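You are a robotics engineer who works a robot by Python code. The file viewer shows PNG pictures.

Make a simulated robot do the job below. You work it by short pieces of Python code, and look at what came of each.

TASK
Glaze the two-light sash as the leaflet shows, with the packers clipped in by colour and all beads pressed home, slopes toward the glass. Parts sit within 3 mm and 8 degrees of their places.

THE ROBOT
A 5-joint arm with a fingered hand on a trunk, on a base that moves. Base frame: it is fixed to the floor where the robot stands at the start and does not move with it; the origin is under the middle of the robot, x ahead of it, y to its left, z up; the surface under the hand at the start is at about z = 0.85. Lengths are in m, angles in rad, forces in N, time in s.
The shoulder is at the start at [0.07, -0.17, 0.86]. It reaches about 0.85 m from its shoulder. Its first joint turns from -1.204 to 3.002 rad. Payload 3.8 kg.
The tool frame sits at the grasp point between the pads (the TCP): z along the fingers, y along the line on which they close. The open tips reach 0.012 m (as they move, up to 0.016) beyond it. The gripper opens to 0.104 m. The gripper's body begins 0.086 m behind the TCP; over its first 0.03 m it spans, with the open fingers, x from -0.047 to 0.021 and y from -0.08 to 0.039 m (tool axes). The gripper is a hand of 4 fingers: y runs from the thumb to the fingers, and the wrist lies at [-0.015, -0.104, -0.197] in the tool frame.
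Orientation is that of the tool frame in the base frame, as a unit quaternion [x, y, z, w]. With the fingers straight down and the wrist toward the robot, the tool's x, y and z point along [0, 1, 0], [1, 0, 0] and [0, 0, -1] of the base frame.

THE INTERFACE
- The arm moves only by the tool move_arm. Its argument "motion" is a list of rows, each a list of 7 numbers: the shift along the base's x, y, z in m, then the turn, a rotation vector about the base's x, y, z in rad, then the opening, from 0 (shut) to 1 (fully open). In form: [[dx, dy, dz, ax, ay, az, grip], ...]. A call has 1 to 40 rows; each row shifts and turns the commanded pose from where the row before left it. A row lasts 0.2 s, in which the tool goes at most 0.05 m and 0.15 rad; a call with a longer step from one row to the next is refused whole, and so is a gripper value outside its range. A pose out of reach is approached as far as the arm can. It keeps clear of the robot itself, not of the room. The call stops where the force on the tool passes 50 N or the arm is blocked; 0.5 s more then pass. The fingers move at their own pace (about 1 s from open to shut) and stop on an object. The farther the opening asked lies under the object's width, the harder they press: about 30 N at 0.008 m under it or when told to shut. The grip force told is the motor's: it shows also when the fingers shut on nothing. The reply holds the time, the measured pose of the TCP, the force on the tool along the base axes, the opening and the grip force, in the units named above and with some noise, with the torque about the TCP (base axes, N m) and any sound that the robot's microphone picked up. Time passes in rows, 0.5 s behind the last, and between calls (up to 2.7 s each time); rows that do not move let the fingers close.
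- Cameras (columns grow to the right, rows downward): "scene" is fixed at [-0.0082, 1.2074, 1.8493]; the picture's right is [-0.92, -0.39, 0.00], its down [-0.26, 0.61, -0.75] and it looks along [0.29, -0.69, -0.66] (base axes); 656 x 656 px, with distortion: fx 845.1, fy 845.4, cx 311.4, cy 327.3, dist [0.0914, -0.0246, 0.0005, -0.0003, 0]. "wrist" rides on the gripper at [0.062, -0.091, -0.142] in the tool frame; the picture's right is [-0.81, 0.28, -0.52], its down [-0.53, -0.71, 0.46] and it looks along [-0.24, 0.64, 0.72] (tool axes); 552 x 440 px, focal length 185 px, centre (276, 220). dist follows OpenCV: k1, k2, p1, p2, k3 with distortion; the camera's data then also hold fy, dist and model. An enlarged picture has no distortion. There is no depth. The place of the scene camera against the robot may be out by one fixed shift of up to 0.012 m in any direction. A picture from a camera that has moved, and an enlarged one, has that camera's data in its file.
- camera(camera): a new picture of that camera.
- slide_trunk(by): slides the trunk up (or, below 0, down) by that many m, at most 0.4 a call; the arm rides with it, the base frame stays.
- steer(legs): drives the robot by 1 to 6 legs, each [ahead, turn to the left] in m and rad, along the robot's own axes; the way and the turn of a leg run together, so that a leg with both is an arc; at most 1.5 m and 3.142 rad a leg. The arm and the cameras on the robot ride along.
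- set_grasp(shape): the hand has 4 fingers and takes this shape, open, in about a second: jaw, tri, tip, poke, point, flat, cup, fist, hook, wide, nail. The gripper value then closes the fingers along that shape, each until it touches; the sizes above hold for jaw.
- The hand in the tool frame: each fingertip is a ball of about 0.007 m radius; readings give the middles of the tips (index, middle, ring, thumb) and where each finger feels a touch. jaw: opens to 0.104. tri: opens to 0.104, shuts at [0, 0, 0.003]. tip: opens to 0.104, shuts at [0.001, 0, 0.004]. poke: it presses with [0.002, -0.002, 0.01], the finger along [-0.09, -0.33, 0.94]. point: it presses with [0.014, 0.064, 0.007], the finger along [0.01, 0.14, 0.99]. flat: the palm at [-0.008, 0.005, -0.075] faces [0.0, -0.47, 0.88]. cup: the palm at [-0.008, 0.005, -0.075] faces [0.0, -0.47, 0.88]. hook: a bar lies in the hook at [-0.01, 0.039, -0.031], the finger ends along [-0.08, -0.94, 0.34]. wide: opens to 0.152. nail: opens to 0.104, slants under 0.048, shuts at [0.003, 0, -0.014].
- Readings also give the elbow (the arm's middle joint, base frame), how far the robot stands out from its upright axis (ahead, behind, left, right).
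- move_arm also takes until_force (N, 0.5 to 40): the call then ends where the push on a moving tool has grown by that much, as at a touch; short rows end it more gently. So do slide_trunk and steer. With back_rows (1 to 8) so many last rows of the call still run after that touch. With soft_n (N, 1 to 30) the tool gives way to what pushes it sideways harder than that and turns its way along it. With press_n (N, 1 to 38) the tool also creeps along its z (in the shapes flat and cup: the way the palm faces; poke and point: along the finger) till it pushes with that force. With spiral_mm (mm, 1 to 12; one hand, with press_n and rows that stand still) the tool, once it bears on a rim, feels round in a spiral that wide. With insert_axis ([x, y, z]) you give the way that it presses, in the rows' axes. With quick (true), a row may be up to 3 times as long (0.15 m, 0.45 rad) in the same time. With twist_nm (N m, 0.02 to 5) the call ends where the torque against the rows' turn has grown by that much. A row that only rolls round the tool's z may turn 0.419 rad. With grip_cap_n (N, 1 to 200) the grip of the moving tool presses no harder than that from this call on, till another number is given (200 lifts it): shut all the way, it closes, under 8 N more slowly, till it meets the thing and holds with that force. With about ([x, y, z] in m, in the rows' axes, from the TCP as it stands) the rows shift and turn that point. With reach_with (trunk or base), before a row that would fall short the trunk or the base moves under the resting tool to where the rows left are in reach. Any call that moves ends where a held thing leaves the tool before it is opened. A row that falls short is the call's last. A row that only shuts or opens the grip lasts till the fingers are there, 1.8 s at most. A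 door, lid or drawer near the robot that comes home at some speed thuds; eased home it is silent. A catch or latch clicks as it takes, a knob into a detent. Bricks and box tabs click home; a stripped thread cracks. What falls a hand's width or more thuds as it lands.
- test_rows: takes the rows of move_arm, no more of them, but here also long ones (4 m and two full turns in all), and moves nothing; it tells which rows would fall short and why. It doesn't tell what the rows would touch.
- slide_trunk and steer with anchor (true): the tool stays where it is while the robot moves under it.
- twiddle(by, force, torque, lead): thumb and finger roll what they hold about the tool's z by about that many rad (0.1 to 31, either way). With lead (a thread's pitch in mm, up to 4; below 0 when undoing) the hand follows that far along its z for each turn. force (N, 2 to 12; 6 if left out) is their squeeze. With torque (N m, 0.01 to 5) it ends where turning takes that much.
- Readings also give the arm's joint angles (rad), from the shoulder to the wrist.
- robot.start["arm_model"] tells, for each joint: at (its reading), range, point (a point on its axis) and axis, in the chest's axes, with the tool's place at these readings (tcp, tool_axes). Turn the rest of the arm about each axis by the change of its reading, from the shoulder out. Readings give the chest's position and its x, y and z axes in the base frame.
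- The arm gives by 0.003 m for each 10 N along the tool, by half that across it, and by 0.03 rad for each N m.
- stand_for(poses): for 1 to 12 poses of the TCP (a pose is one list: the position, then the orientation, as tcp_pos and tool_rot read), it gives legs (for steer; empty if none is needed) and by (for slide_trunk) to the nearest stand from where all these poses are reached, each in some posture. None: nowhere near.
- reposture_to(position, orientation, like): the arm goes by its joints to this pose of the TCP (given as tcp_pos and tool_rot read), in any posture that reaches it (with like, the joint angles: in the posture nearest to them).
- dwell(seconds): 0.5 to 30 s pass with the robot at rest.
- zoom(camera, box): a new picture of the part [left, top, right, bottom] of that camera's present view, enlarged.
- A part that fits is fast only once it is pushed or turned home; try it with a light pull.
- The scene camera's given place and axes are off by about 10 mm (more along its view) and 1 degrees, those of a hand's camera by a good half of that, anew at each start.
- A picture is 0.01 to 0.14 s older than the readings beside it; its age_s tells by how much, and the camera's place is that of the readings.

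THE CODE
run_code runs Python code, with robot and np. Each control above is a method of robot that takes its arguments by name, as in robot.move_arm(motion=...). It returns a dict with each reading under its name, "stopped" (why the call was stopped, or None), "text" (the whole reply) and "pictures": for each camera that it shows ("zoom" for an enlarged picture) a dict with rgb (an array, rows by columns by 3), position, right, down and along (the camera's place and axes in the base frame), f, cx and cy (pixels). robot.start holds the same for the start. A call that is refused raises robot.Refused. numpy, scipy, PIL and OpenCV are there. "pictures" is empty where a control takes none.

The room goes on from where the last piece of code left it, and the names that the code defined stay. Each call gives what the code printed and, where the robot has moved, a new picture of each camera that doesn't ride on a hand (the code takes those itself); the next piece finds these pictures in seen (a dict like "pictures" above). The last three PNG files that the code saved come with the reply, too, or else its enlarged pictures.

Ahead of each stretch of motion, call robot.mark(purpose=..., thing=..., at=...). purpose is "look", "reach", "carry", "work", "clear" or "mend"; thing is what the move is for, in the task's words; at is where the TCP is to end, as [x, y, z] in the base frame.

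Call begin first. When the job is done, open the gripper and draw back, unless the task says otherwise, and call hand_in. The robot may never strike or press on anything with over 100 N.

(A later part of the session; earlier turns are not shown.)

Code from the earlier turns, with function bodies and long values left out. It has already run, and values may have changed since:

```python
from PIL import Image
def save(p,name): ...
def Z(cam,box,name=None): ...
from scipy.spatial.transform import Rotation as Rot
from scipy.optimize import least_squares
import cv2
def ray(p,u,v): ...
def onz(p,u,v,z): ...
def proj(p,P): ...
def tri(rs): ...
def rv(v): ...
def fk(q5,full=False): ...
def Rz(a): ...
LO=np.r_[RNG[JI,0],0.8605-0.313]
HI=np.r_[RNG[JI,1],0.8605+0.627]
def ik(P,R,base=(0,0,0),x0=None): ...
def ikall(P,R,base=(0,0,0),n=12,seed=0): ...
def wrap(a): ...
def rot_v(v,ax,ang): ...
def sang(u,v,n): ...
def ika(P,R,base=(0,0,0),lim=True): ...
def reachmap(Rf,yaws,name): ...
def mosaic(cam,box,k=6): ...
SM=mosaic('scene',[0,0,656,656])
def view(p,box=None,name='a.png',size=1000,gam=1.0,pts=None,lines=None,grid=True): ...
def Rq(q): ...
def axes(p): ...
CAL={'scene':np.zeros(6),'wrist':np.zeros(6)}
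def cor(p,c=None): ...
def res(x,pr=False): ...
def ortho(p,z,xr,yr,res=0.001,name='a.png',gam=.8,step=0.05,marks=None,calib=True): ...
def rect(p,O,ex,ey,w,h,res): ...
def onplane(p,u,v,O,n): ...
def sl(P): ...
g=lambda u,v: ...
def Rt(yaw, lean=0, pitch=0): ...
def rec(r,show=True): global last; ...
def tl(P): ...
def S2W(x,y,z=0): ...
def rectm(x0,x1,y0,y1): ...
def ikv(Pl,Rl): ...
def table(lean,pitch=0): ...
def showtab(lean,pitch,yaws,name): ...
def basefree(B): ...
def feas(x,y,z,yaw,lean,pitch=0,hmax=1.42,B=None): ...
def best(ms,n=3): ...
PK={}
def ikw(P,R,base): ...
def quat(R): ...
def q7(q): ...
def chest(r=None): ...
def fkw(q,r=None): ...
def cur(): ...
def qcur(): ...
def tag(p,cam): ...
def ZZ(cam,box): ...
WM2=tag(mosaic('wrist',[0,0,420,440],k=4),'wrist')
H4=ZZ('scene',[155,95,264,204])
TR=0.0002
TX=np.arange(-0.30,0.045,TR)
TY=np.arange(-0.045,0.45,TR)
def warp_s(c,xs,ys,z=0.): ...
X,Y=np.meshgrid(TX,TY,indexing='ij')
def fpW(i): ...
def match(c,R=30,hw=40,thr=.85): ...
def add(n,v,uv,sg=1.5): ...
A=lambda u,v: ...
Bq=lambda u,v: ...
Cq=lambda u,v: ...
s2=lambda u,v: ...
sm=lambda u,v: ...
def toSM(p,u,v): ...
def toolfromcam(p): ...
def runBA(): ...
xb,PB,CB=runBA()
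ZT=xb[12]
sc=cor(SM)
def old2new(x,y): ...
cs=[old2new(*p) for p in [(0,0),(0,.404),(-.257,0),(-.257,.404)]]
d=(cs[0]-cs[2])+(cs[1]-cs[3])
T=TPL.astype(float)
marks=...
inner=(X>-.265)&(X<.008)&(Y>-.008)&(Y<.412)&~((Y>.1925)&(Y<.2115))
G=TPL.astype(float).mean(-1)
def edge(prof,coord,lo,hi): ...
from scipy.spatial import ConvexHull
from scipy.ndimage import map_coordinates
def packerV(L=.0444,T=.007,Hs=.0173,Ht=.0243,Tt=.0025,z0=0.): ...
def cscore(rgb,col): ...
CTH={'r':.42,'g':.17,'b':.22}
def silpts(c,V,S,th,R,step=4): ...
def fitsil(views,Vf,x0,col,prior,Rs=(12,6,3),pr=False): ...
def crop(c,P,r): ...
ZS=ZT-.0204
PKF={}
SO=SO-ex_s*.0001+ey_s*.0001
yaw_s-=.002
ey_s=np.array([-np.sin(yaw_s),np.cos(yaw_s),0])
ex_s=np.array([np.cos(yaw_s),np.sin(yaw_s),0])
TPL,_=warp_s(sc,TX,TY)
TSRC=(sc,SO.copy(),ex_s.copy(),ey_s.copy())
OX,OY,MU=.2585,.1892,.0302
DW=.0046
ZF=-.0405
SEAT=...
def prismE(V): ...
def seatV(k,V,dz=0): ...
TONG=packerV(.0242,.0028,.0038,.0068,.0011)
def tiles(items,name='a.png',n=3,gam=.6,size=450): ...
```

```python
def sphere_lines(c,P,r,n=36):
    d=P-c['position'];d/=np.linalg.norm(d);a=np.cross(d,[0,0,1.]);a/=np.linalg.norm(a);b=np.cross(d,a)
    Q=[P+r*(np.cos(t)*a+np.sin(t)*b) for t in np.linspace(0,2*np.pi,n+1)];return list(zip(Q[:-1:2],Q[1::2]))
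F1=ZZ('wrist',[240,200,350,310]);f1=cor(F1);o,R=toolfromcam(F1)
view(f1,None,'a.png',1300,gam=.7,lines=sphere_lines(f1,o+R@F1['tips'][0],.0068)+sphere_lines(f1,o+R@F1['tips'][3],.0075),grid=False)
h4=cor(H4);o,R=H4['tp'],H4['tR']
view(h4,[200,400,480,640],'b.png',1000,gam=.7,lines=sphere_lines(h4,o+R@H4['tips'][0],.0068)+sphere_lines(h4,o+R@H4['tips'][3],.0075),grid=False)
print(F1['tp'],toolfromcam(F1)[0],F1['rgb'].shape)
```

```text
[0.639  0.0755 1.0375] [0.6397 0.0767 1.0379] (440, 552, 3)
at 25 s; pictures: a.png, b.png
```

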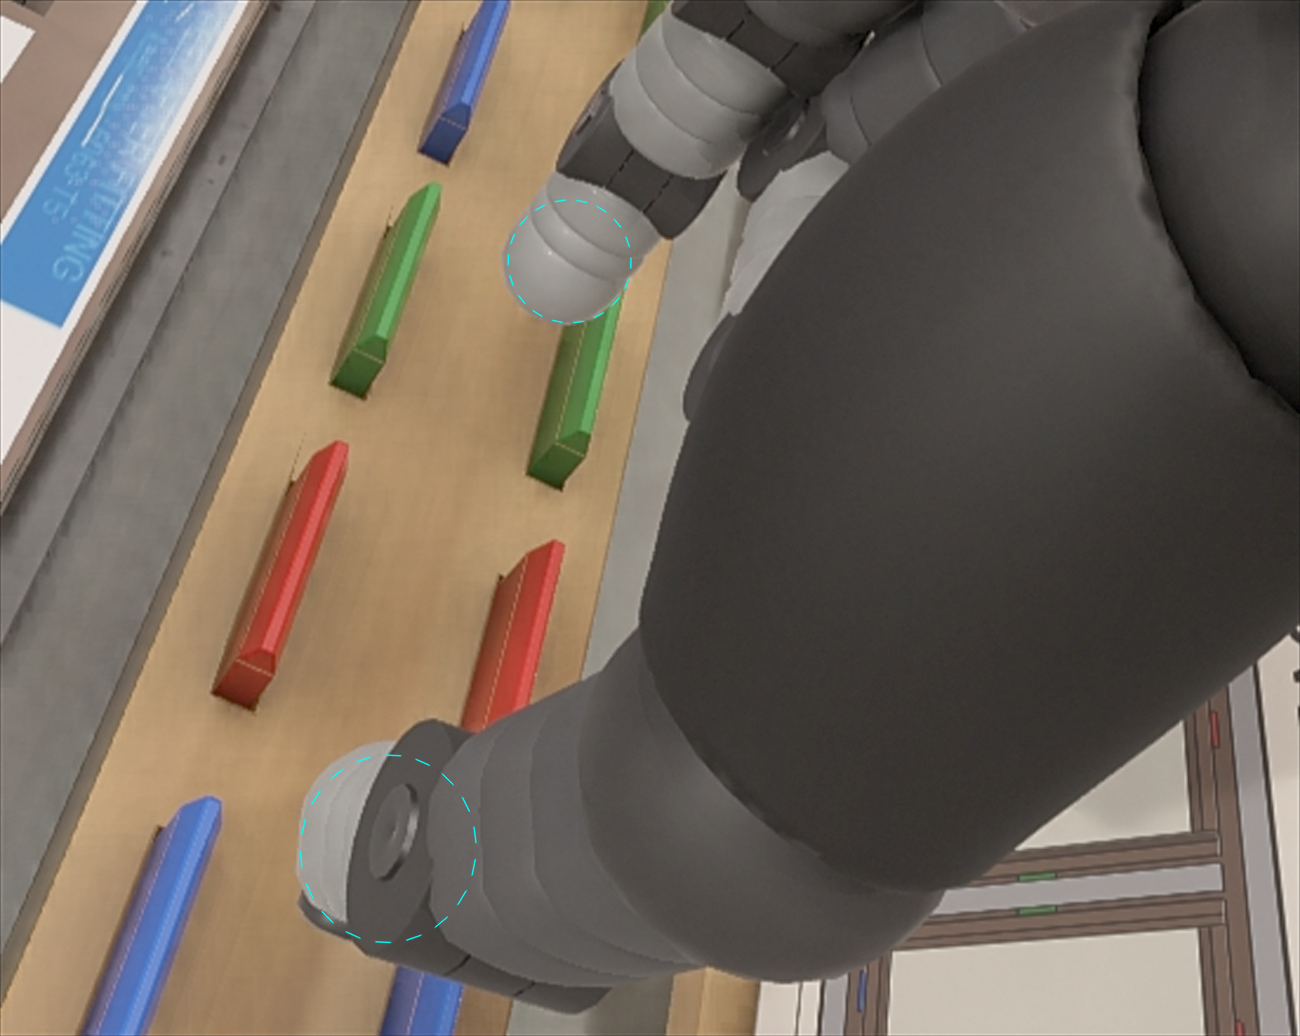

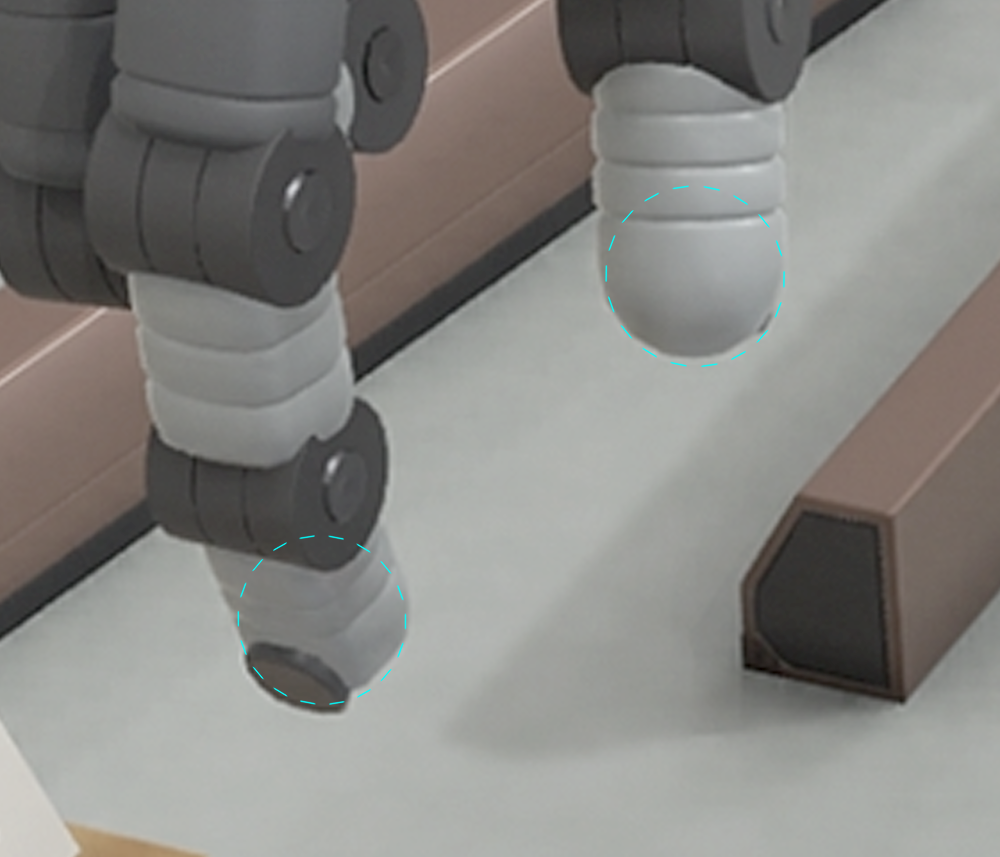

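```python
for m in ([0,0,-0.005],[0,0,-0.02],[0,0,-0.05],[0,0,-0.1],[0.01,0,0],[0,0.01,0],[-0.05,0,0]):
    print(m,robot.test_rows(motion=[m+[0,0,0,.5]])['text'].split('\n')[0])
OFF=[np.zeros(3),np.eye(3)]   # registration offset on the picture-derived tool pose (world frame)
def camtool():
    p=robot.camera(camera='wrist')['pictures']['wrist'];return toolfromcam(p)
def est():
    o,R=camtool();U,_,Vt=np.linalg.svd(R);R=U@Vt;return o+OFF[0],OFF[1]@R
def register(p,R=25,pr=True):
    x=np.zeros(6);c0=CAL['wrist']
    for it,RR in enumerate((R,8)):
        m=match(cor(p,c0+x),R=RR)
        if len(m)<3: print('few matches',len(m));return cor(p),None
        P=np.array([fpW(i) for i in m]);uv=np.array([v[0] for v in m.values()]);Jm=np.array([v[3] for v in m.values()])
        Cv=np.einsum('nij,nkj->nik',Jm,Jm)*.7**2+np.eye(2)*.6**2;Wm=np.linalg.cholesky(np.linalg.inv(Cv)).transpose(0,2,1)
        f=lambda x:np.r_[np.einsum('nij,nj->ni',Wm,proj(cor(p,c0+x),P)-uv).ravel(),x/[.0015,.0015,.0015,.002,.002,.002]]
        s=least_squares(f,x,loss='soft_l1',x_scale=.001);x=s.x
    c=cor(p,c0+x);c1=cor(p);o,Rm=toolfromcam(p);dR=axes(c)@np.linalg.inv(axes(c1));dR=rv(Rot.from_matrix(dR).as_rotvec())
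    o2=c['position']+dR@(o-c1['position']);OFF[0]=o2-o;OFF[1]=dR
    if pr: print('reg n',len(m),'rms %.2f'%np.sqrt(np.mean(s.fun[:-6]**2)),'off mm',OFF[0]*1e3,'mrad',Rot.from_matrix(dR).as_rotvec()*1e3)
    return c,x
def solve(P,R,q0=None,now=None):
    """joint target and trunk shift that put the tool at P,R; also the height change of the tool by the arm alone"""
    o,Rn=now or est();q=qcur();pm,Rm=fkw(q);c,A=chest()
    Pt=pm+(np.array(P)-o);Rtg=R@Rn.T@Rm
    if q0 is None:
        q0=q
        if np.linalg.norm((np.array(P)-o)[:2])>.04 or Rot.from_matrix(R@Rn.T).magnitude()>.2:
            qq,h,m=ikv((A.T@(Pt-c))[None,:2],(A.T@Rtg)[None])
            if m[0]>-5: q0=qq[0]
    def f(x):
        p,r=fkw(x[:5]);return np.r_[p+A[:,2]*x[5]-Pt,.2*Rot.from_matrix(r@Rtg.T).as_rotvec()]
    s=least_squares(f,np.r_[q0,Pt[2]-fkw(q0)[0][2]]);assert np.linalg.norm(s.fun)<1e-5,s.fun
    assert np.all(s.x[:5]>LO[:5]) and np.all(s.x[:5]<HI[:5]),s.x
    return s.x[:5],s.x[5]
GRIP=[.5]
def jrows(qs,grip=None,dmax=.04,amax=.13,ease=True):
    qs=[qcur()]+list(qs);path=np.vstack([np.linspace(a,b,60,endpoint=False) for a,b in zip(qs[:-1],qs[1:])]+[qs[-1][None]])
    T=[fkw(q) for q in path]
    ds=np.array([max(np.linalg.norm(b[0]-a[0])/dmax,Rot.from_matrix(b[1]@a[1].T).magnitude()/amax) for a,b in zip(T[:-1],T[1:])]);S=np.r_[0,np.cumsum(ds)]
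    n=max(int(np.ceil(S[-1]*(1.25 if ease else 1))),1);u=np.linspace(0,1,n+1)
    if ease: u=.5*u+.5*u*u*(3-2*u)
    Qs=np.stack([np.interp(u*S[-1],S,path[:,k]) for k in range(5)],1);T=[fkw(q) for q in Qs]
    g=np.linspace(GRIP[0],GRIP[0] if grip is None else grip,n+1)[1:]
    return [[*map(float,b[0]-a[0]),*map(float,Rot.from_matrix(b[1]@a[1].T).as_rotvec()),float(gg)] for a,b,gg in zip(T[:-1],T[1:],g)],np.array([t[0] for t in T])
def brief(r):
    ks=[k for k in r if k not in ('text','pictures','time_s','tcp_pos','tool_rot','contact_force','torque','gripper_width','finger_force','shape','fingertips','joint angles','elbow','trunk travel left (down, up)','robot x, y, heading','stands out','chest position','chest axes',"joints allow a turn about the tool's z of") and r[k] is not None]
    print('t',r['time_s'],'tcp',r['tcp_pos'],'F',r['contact_force'],'w',r['gripper_width'],'ff',r['finger_force'],'chest %.4f'%r['chest position'][2],{k:r[k] for k in ks})
def mv(rows,**k):
    r=rec(robot.move_arm(motion=rows,**k),False);GRIP[0]=rows[-1][6];brief(r);return r
def trunk(by,**k):
    r=rec(robot.slide_trunk(by=float(by),**k),False);brief(r);return r
c,x=register(WM2)
PHB=.0045   # assumed depth of the stand's slots
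def pinch_pose(Pc,yaw,lean,pitch,e=.0032):
    """Pc: point on the packer's mid-plane, mid-length, at pinch height"""
    R=Rt(yaw,lean,pitch);w=-np.sign(lean)*(Rz(np.radians(yaw))@[0,1,0]);return np.array(Pc)+w*e-R@[-.0002,-.0003,.0036],R
YS=np.degrees(yaw_s)
P,R=pinch_pose([*PKF['b1n'][:2],ZS+.0113],90+YS,10,5);print(P);q,dh=solve(P,R);print(q,qcur(),dh);rows,path=jrows([q]);print(np.array(rows));print(robot.test_rows(motion=rows)['text'])
```

```text
[0, 0, -0.005] every row is in reach
[0, 0, -0.02] would fall short: row 1 (row 1: the arm can't take that pose from this posture; short by 0.018 m and 0.0 rad; no clear posture reaches the last pose from here; with reach_with the robot looks for a place from which the rows are in reach)
[0, 0, -0.05] would fall short: row 1 (row 1: the arm can't take that pose from this posture; short by 0.048 m and 0.0 rad; the last pose is in reach with the trunk moved by -0.05 m; with reach_with the robot looks for a place from which the rows are in reach)
[0, 0, -0.1] would fall short: row 1 (row 1: the arm can't take that pose from this posture; short by 0.098 m and 0.0 rad; the last pose is in reach with the trunk moved by -0.1 m; with reach_with the robot looks for a place from which the rows are in reach)
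[0.01, 0, 0] would fall short: row 1 (row 1: the arm can't take that pose from this posture; short by 0.008 m and 0.0 rad; no clear posture reaches the last pose from here; with reach_with the robot looks for a place from which the rows are in reach)
[0, 0.01, 0] would fall short: row 1 (row 1: the arm can't take that pose from this posture; short by 0.006 m and 0.0 rad; no clear posture reaches the last pose from here; with reach_with the robot looks for a place from which the rows are in reach)
[-0.05, 0, 0] would fall short: row 1 (row 1: the arm can't take that pose from this posture; short by 0.049 m and 0.0 rad; no clear posture reaches the last pose from here; with reach_with the robot looks for a place from which the rows are in reach)
reg n 57 rms 0.35 off mm [-0.4453 -0.3367  0.5755] mrad [1.245  0.5526 0.5522]
[0.6433 0.0714 0.9125]
[-0.8589  1.4121  0.9417  0.7919  1.4896] [-0.86   1.417  0.963  0.771  1.494] -0.12716235894866018
[[ 0.004  -0.0046  0.0013  0.0018 -0.     -0.0007  0.5   ]]
every row is in reach
fingertips at the last pose, as now bent (base frame): [[0.642, 0.102, 1.04], [0.66, 0.062, 1.085], [0.677, 0.058, 1.09], [0.642, 0.035, 1.035]]
at 25 s; pictures: scene
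```

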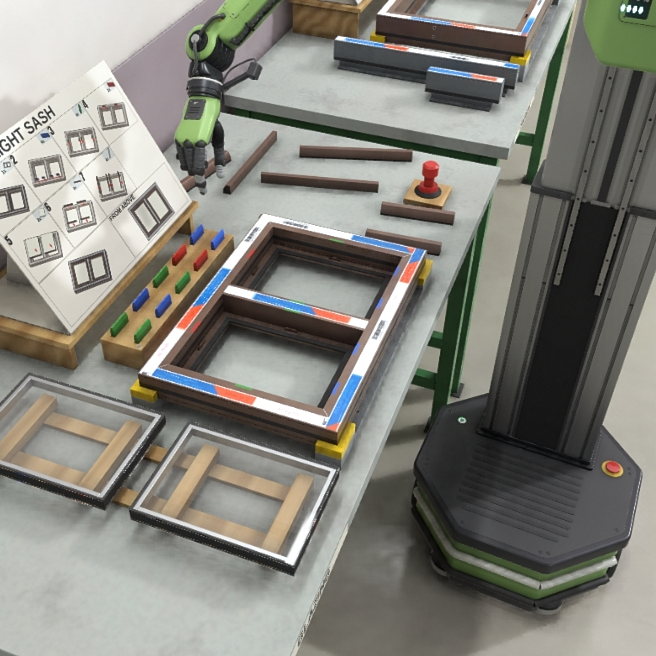

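```python
P,R=pinch_pose([*PKF['b1n'][:2],ZS+.0113],90+YS,10,4.5)
robot.mark(purpose='reach',thing='blue packer',at=P.tolist())
q,dh=solve(P,R);rows,path=jrows([q],grip=.48);mv(rows)
trunk(dh+.022)
def wshot(box=(130,150,370,342)): return ZZ('wrist',box)
def perr(P,R):
    o,Rn=est();print('err mm',(o-P)*1e3,'deg',np.degrees(Rot.from_matrix(Rn@R.T).as_rotvec()));return o,Rn
V1=ZZ('wrist',[0,60,400,380]);c,x=register(V1);perr(P,R)
V2=ZZ('wrist',[215,205,340,305]);c2=cor(V2,CAL['wrist']+x)
PV=packerV(.0437,.0073,.0123,.0197,.0025)
def standfit(c,n):
    Vf=lambda x:x[:3]+PV@Rz(x[3]).T
    r=fitsil([c],Vf,[*PKF[n][:2],ZS,PKF[n][2]],n[0],np.array([.001,.001,.0003,.01]),Rs=(10,5,3));print('packer',(r[0][:3]-[*PKF[n][:2],ZS])*1e3,r[1:]);return r[0],Vf(r[0])
xf,Vv=standfit(c2,'b1n');o,Rn=est()
view(c2,None,'a.png',1100,gam=.8,lines=prismE(Vv)+sphere_lines(c2,o+Rn@V2['tips'][0],.007)+sphere_lines(c2,o+Rn@V2['tips'][3],.0077),grid=False);print(V2['tips'])
```

```text
t 26.5 tcp [0.6422, 0.0699, 1.0408] F [-0.2, 0.4, 0.3] w 0.05 ff 0.2 chest 1.4602 {}
t 28.2 tcp [0.643, 0.0698, 0.937] F [0.3, -0.1, 0.5] w 0.05 ff 0.1 chest 1.3539 {}
reg n 11 rms 0.25 off mm [-0.4309 -0.3744 -0.98  ] mrad [ 0.2611 -0.0444  0.6331]
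err mm [-0.3714 -1.7651 23.872 ] deg [ 0.081  -0.1518 -0.0182]
packer [-0.0586 -1.2656  0.9684] ([59], np.float64(0.2541440291802939))
[[ 0.0002  0.0318  0.0041]
 [-0.0092 -0.0025 -0.0468]
 [-0.0252 -0.0073 -0.0551]
 [ 0.     -0.0326  0.0043]]
at 28 s; pictures: scene, a.png
```

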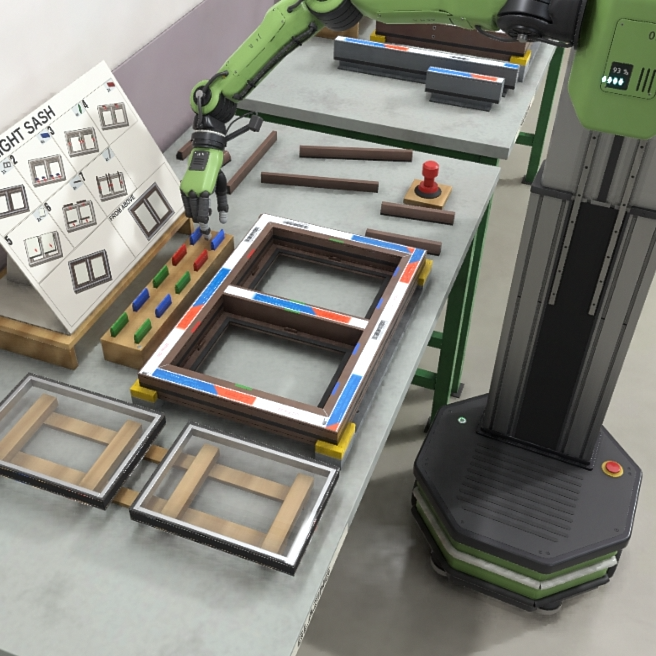

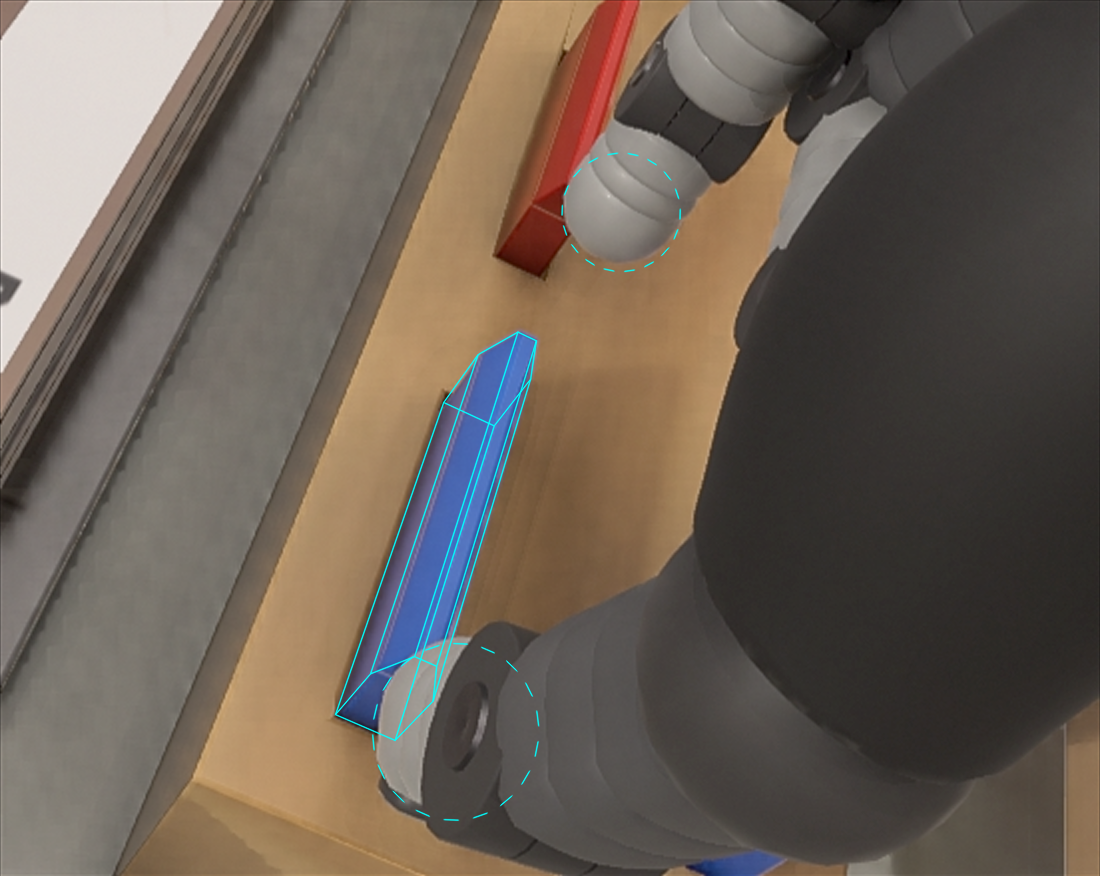

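```python
o,Rn=est();r=trunk(P[2]-o[2],until_force=3);perr(P,R)
r=mv([[0,0,0,0,0,0,.30]],grip_cap_n=15);print(r['text'])
V2=ZZ('wrist',[215,195,340,295]);c2=cor(V2,CAL['wrist']+x);xf,Vv=standfit(c2,'b1n');o,Rn=perr(P,R)
view(c2,None,'a.png',1100,gam=.8,lines=prismE(Vv)+sphere_lines(c2,o+Rn@V2['tips'][0],.007)+sphere_lines(c2,o+Rn@V2['tips'][3],.0077),grid=False)
def sshot(P,r=55):
    uv=proj(sc,P);u=(uv[0]-SM['cx'])/SM['f']*845.1+311.4;v=(uv[1]-SM['cy'])/SM['f']*845.4+327.3
    u=int(np.clip(u,r,656-r));v=int(np.clip(v,r,656-r));return cor(ZZ('scene',[u-r,v-r,u+r,v+r]))
s1=sshot(o);view(s1,[160,130,500,470],'b.png',1000,gam=.8,grid=False)
```

```text
t 30.2 tcp [0.6436, 0.0692, 0.9143] F [-0.3, -0.4, -0.4] w 0.05 ff 0.1 chest 1.3311 {}
err mm [ 0.0284 -1.3229 -1.7725] deg [ 0.0142 -0.261  -0.1513]
t 32.1 tcp [0.6431, 0.0705, 0.9128] F [-0.4, 1.5, 1.7] w 0.038 ff 15.0 chest 1.3309 {'mean force': [-0.07, 0.28, 0.82], 'touch': [[0.0004, 0.0213, 0.0039], None, None, [-0.0006, -0.0235, 0.0033]]}
time_s: 32.1
tcp_pos: [0.6431, 0.0705, 0.9128]
tool_rot: [-0.004, 0.996, 0.039, -0.085]
contact_force: [-0.4, 1.5, 1.7]
mean force: [-0.07, 0.28, 0.82]
torque: [-0.02, 0.01, 0.0]
gripper_width: 0.038
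finger_force: 15.0
shape: tip
fingertips: [[0.0013, 0.0246, 0.0041], [-0.0092, -0.0026, -0.0582], [-0.0252, -0.0055, -0.065], [0.0011, -0.0286, 0.0031]]
touch: [[0.0004, 0.0213, 0.0039], -, -, [-0.0006, -0.0235, 0.0033]]
joint angles: [-0.867, 1.422, 0.0, 0.948, 0.0, 0.787, 1.496]
elbow: [0.4977, -0.1606, 1.2763]
joints allow a turn about the tool's z of: [0.0, 0.0]
trunk travel left (down, up): [-0.783, 0.157]
robot x, y, heading: [-0.0104, -0.1911, 1.533]
stands out: [0.332, 0.272, 0.309, 0.741]
chest position: [-0.0061, -0.192, 1.3309]
chest axes: [[0.0353, 0.9994, -0.0002], [-0.9994, 0.0353, 0.0], [0.0, 0.0002, 1.0]]
packer [-0.2738  0.6153 -2.0178] ([99], np.float64(0.19666857358362047))
err mm [-0.8043 -1.4982 -1.3285] deg [ 0.0058 -0.1847 -0.0693]
at 32 s; pictures: scene, a.png, b.png
```

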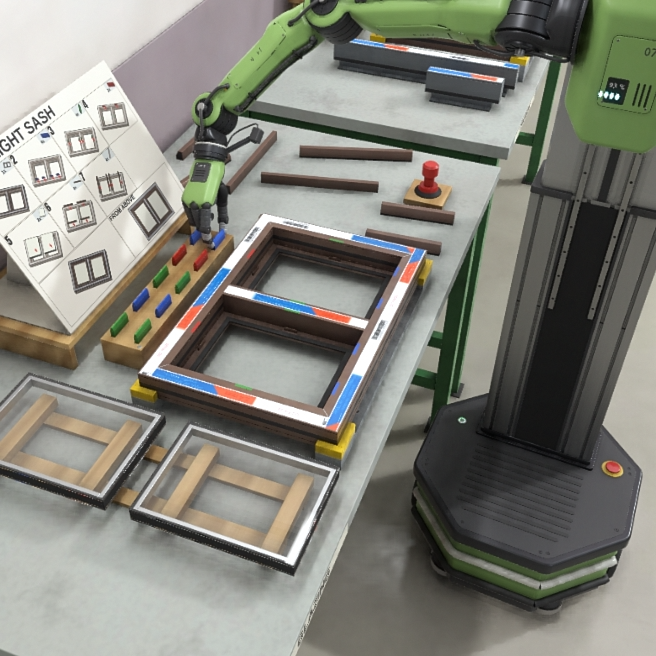

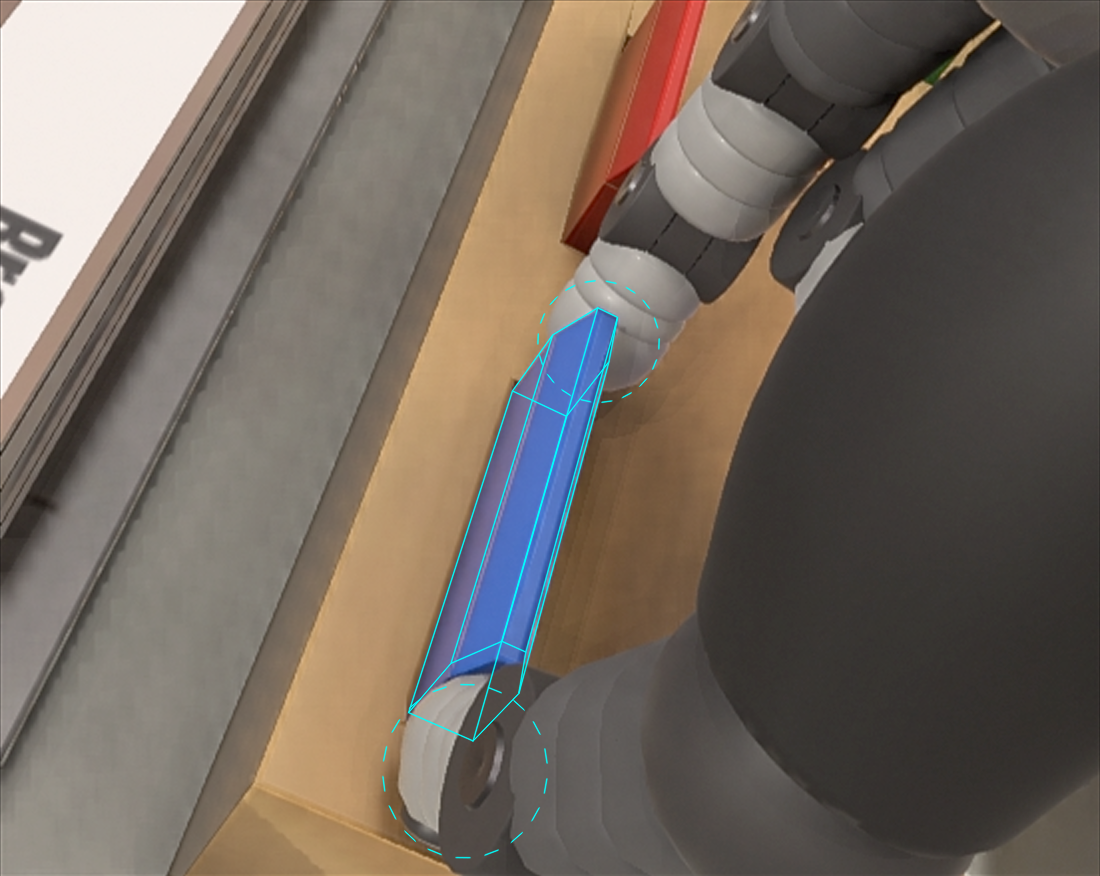

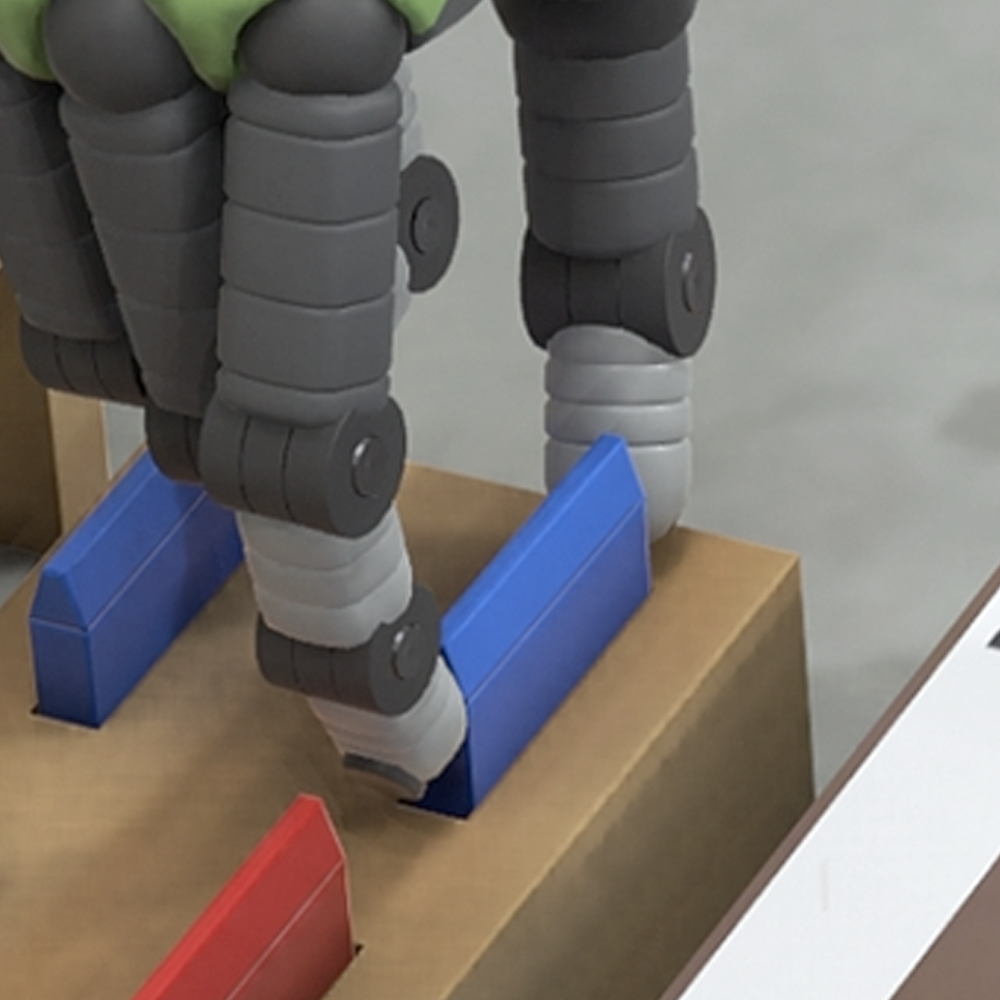

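```python
robot.mark(purpose='carry',thing='blue packer',at=(S2W(*SEAT['B2'][:2],ZF+.016)).tolist())
r=trunk(.05)
V1=ZZ('wrist',[0,60,400,380]);c,x=register(V1);o,Rn=est()
V2=ZZ('wrist',[215,195,340,295]);c2=cor(V2,CAL['wrist']+x);s1=sshot(o)
P0=np.array([*PKF['b1n'][:2],ZS+.05-PHB])
def Vf(x): return x[:3]+packerV(.0437,.0073,x[6]-.0074,x[6],.0025)@(Rz(yaw_s)@rv(x[3:6])).T
rr=fitsil([c2,s1],Vf,[*P0,0,0,0,.0242],'b',np.array([.003,.003,.003,.1,.1,.1,.003]),Rs=(16,8,5,3));print(rr,(rr[0][:3]-P0)*1e3)
Vv=Vf(rr[0])
view(c2,None,'a.png',1100,gam=.8,lines=prismE(Vv),grid=False);view(s1,[160,130,500,470],'b.png',1000,gam=.8,grid=False);view(s1,[160,130,500,470],'c.png',1000,gam=.8,grid=False,lines=prismE(Vv));print(r['text'])
```

```text
t 33.4 tcp [0.6439, 0.0673, 0.9609] F [-0.1, -1.5, -0.7] w 0.038 ff 14.7 chest 1.3809 {'touch': [[0.0005, 0.0205, 0.0043], None, None, [-0.0004, -0.0232, 0.0034]]}
reg n 14 rms 0.28 off mm [ 0.0196 -1.948   0.0762] mrad [ 0.1117  0.4442 -0.2547]
(array([ 0.6399,  0.069 ,  0.9392,  0.0427, -0.0235,  0.0208,  0.0264]), [108, 72], np.float64(0.19866520090341525)) [ 0.2857 -2.4365 -3.9642]
time_s: 33.4
tcp_pos: [0.6439, 0.0673, 0.9609]
tool_rot: [-0.004, 0.996, 0.039, -0.086]
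contact_force: [-0.1, -1.5, -0.7]
torque: [-0.02, -0.02, 0.03]
gripper_width: 0.038
finger_force: 14.7
shape: tip
fingertips: [[0.0013, 0.0246, 0.0041], [-0.0095, -0.0027, -0.0578], [-0.0252, -0.0055, -0.065], [-0.0013, -0.0277, 0.0025]]
touch: [[0.0005, 0.0205, 0.0043], -, -, [-0.0004, -0.0232, 0.0034]]
joint angles: [-0.867, 1.421, 0.0, 0.948, 0.0, 0.787, 1.494]
elbow: [0.4993, -0.1575, 1.3258]
trunk travel left (down, up): [-0.833, 0.107]
robot x, y, heading: [-0.0104, -0.1911, 1.533]
stands out: [0.331, 0.272, 0.309, 0.742]
chest position: [-0.0063, -0.1913, 1.3809]
chest axes: [[0.0355, 0.9994, 0.0], [-0.9994, 0.0355, 0.0006], [0.0006, 0.0, 1.0]]
at 33 s; pictures: scene, a.png, b.png, c.png
```

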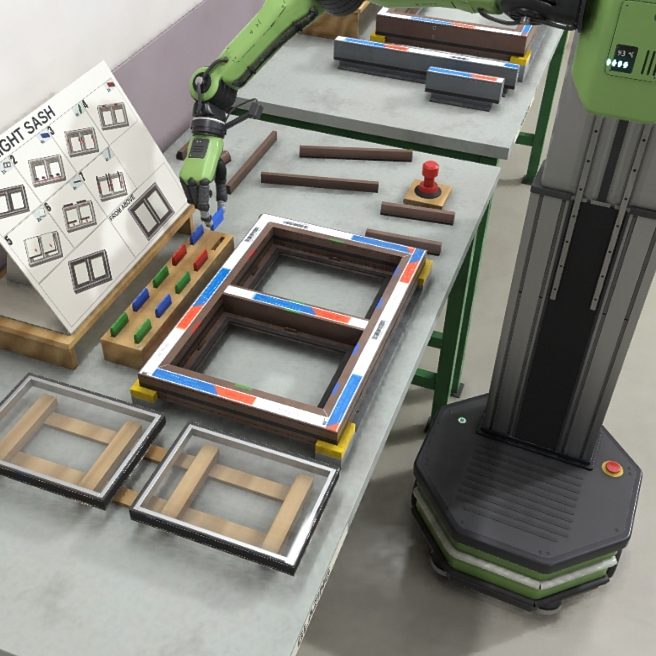

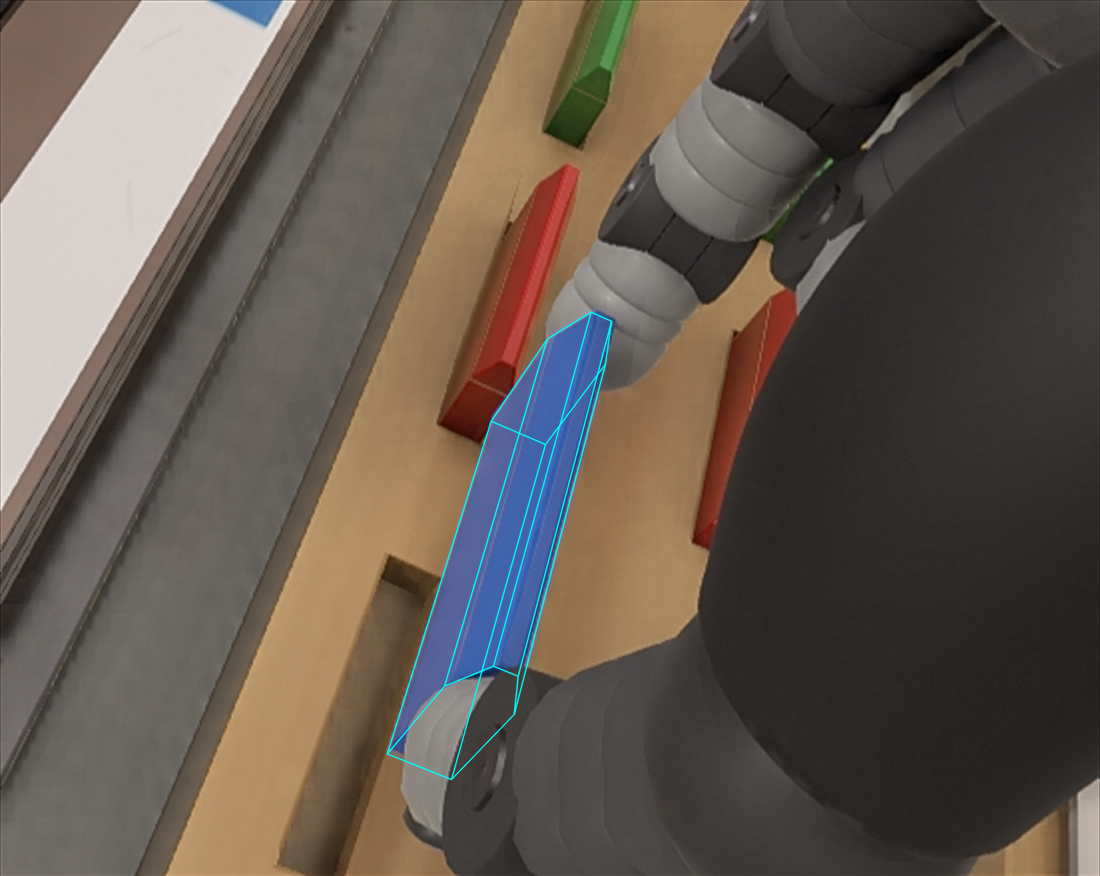

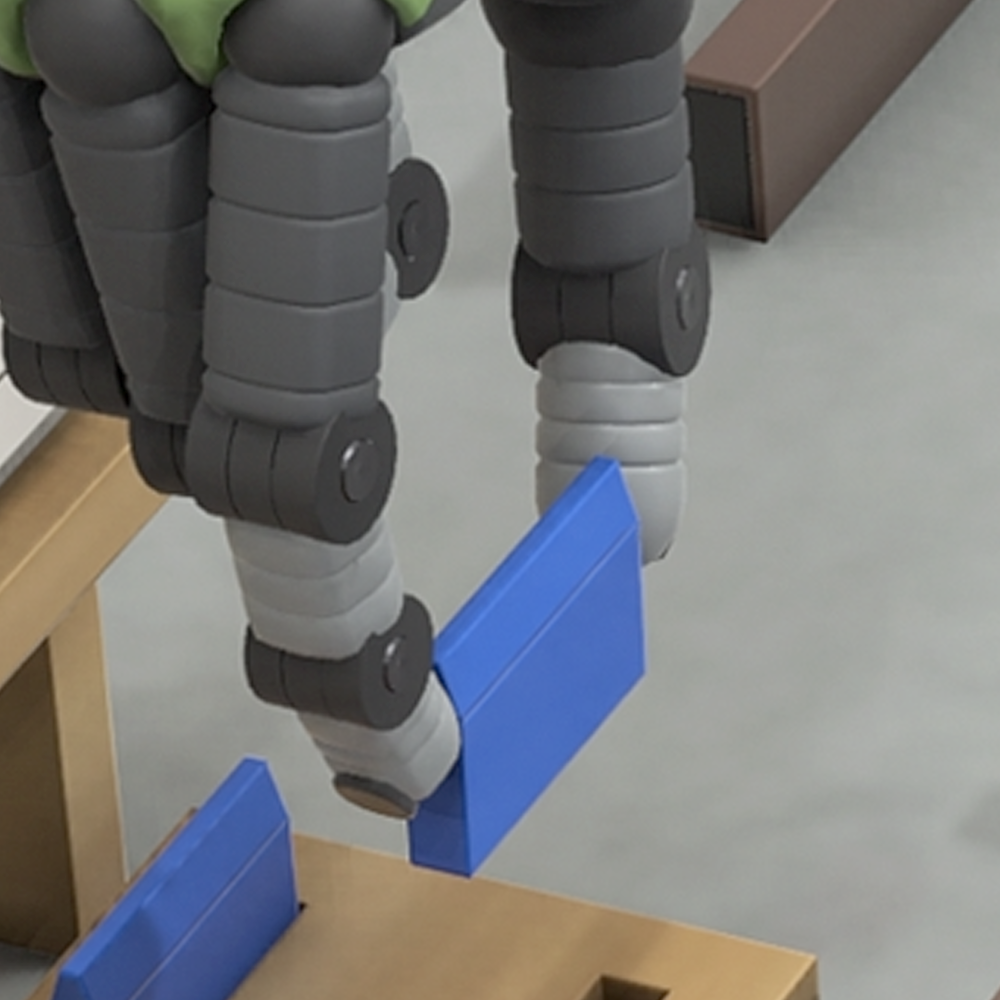

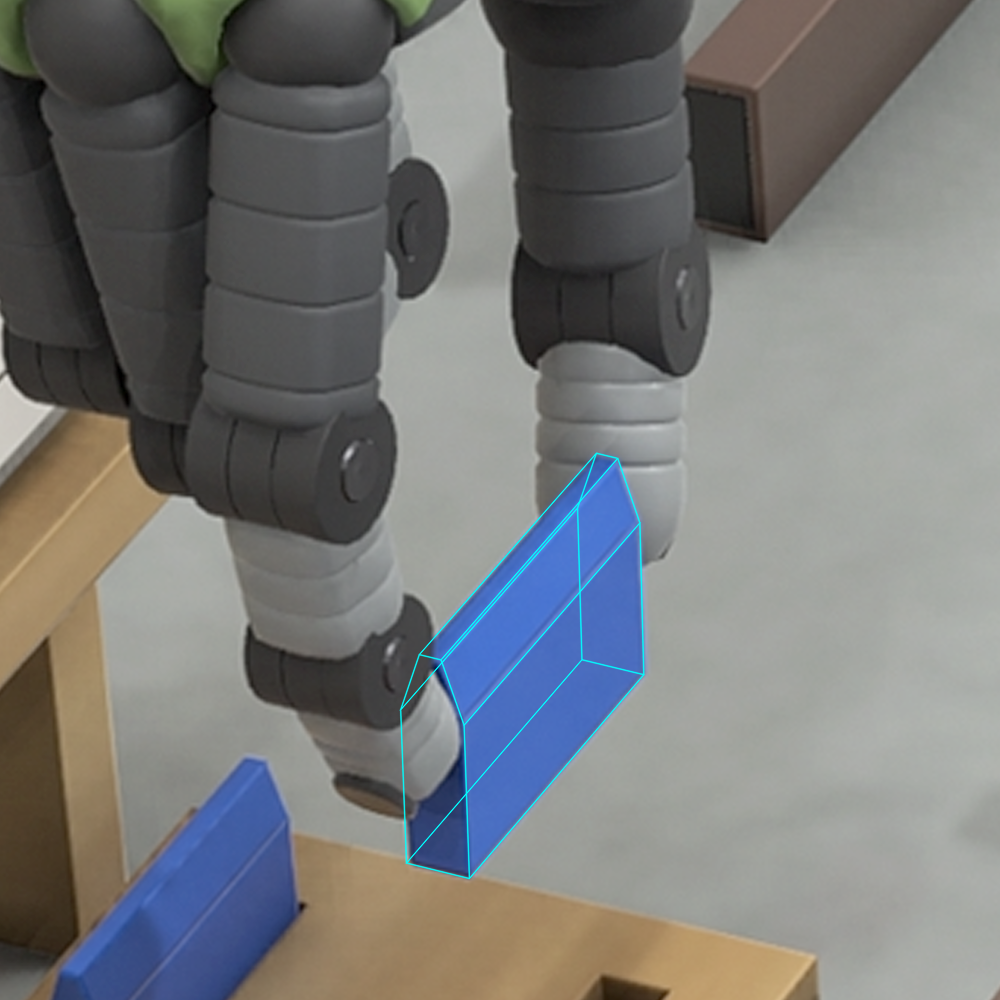

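```python
PH=.0262;PHB=PH-.0197
PVF=packerV(.0437,.0073,PH-.0074,PH,.0025)
Rp=Rz(yaw_s)@rv(rr[0][3:6]);Pp=rr[0][:3]
HP=Rn.T@(Pp-o);HR=Rn.T@Rp;print('packer in tool',HP,np.degrees(Rot.from_matrix(HR.T@Rt(90,10,4.5).T).as_rotvec()))
ks=340/1000;kw=552/1100
J={}
for n,a,b in [('pip',(358,470),(745,22)),('dip',(397,665),(628,187)),('ip',(686,297),(485,765))]:
    Q,e=tri([ray(s1,160+a[0]*ks,130+a[1]*ks),ray(c2,b[0]*kw,b[1]*kw)]);J[n]=Rn.T@(Q-o);print(n,J[n],e,'in packer frame',Rp.T@(Q-Pp))
```

```text
packer in tool [-0.0007 -0.0013  0.0214] [-2.4219  1.2883 -1.2025]
pip [ 0.0129  0.0392 -0.0343] [np.float64(6.210344748820246e-05), np.float64(6.210344748832833e-05)] in packer frame [-0.001   0.0386  0.0587]
dip [ 0.0095  0.0346 -0.0095] [np.float64(3.166090769835718e-05), np.float64(3.1660907698530724e-05)] in packer frame [-0.0026  0.0348  0.0336]
ip [ 0.0084 -0.0365 -0.0174] [np.float64(0.0001493157966135469), np.float64(0.00014931579661359257)] in packer frame [-0.0027 -0.0365  0.0386]
at 33 s; pictures: none, as the robot has not moved
```

```python
def seat_tool(k,yaw,tiltx=0,tilty=0,off=(0,0)):
    """tool pose that seats the held packer; its own frame is Rz(yaw-90) of the sash; tilts in the packer frame (deg)"""
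    x,y,a=SEAT[k];Rp=Rz(yaw_s+np.radians(yaw-90))@rv(np.radians([tiltx,tilty,0]));R=Rp@HR.T
    return S2W(x+off[0],y+off[1],ZF)-R@HP,R
P,R=seat_tool('B2',90,tiltx=1,off=(.0002,0));q,dh=solve(P,R);print(q,dh);rows,path=jrows([q]);print(path[:,2].round(3),len(rows));print(robot.test_rows(motion=rows)['text'].split('\n')[0])
```

```text
[-0.8721  1.5209  2.2612 -0.5245  1.626 ] -0.08574178641416506
[0.962 0.955 0.948 0.941 0.936 0.933 0.934 0.938 0.946 0.956 0.966 0.977 0.986] 12
every row is in reach
at 33 s; pictures: scene
```

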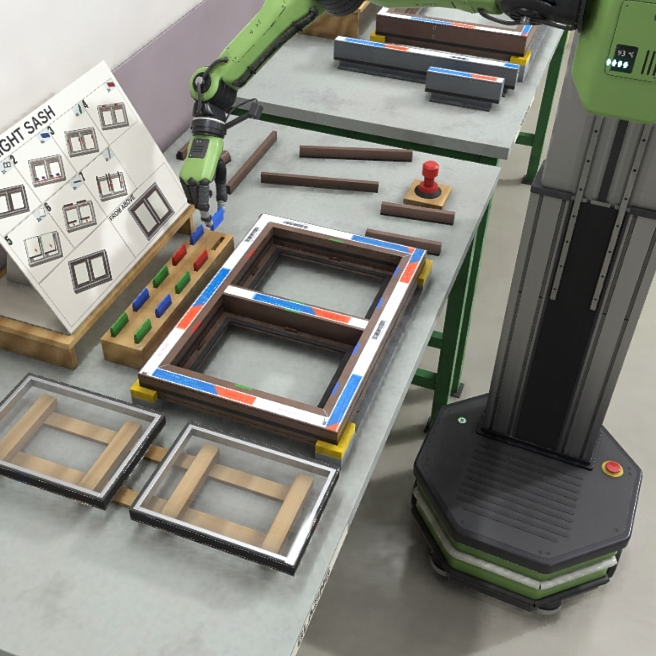

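```python
def plan(q1,arc=0.,n=16,wo=.15,via=None,q0=None):
    q0=qcur() if q0 is None else q0;(p0,R0),(p1,R1)=fkw(q0),fkw(q1);dv=Rot.from_matrix(R1@R0.T).as_rotvec();out=[];prev=q0;worst=0
    for u in np.linspace(0,1,n+1)[1:-1]:
        Pt=p0+(p1-p0)*u+np.array([0,0,arc])*np.sin(np.pi*u)+(0 if via is None else np.array(via)*np.sin(np.pi*u));Rg=rv(dv*u)@R0;qi=q0+(q1-q0)*u
        def f(q):
            p,r=fkw(q);return np.r_[p-Pt,wo*.1*Rot.from_matrix(r@Rg.T).as_rotvec(),.006*(q-qi)]
        s=least_squares(f,np.clip(prev+(q1-q0)/n,LO[:5]+.021,HI[:5]-.021),bounds=(LO[:5]+.02,HI[:5]-.02));prev=s.x;out.append(s.x)
        worst=max(worst,Rot.from_matrix(fkw(s.x)[1]@Rg.T).magnitude())
    out.append(q1);st=np.abs(np.diff(np.array([q0]+out),axis=0)).max(1)
    print('plan: worst turn-off %.1f deg, joint step max %.2f mean %.2f'%(np.degrees(worst),st.max(),st.mean()))
    return out
def check(rows):
    t=robot.test_rows(motion=rows)['text'].split('\n')[0]
    assert t.startswith('every'),t
qs=plan(q,arc=.005);rows,path=jrows(qs);print(path.round(3)[::2]);check(rows)
mv(rows)
def look(R_=25):
    global V1,c,x,o,Rn
    V1=ZZ('wrist',[0,40,440,391]);c,x=register(V1,R_);o,Rn=est();return c
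look();perr(P,R);view(c,None,'a.png',1100,gam=.7,grid=False,lines=prismE(seatV('B2',TONG))+prismE(o+(HP+PVF@HR.T)@Rn.T))
```

```text
plan: worst turn-off 28.6 deg, joint step max 0.80 mean 0.11
[[0.643 0.07  0.962]
 [0.602 0.079 0.966]
 [0.545 0.093 0.972]
 [0.475 0.108 0.978]
 [0.401 0.125 0.982]
 [0.329 0.142 0.984]
 [0.31  0.15  0.977]
 [0.303 0.149 0.982]]
t 36.9 tcp [0.3014, 0.1448, 0.986] F [0.1, 0.6, -0.4] w 0.0379 ff 14.7 chest 1.3809 {'touch': [[0.0005, 0.0211, 0.0043], None, None, [-0.0011, -0.0222, 0.0035]]}
reg n 13 rms 0.38 off mm [-1.2113 -1.2614  0.1813] mrad [-0.1079  0.3609 -0.2342]
err mm [-1.6909  0.1905 86.6408] deg [ 0.119  -0.0501  0.0162]
at 37 s; pictures: scene, a.png
```

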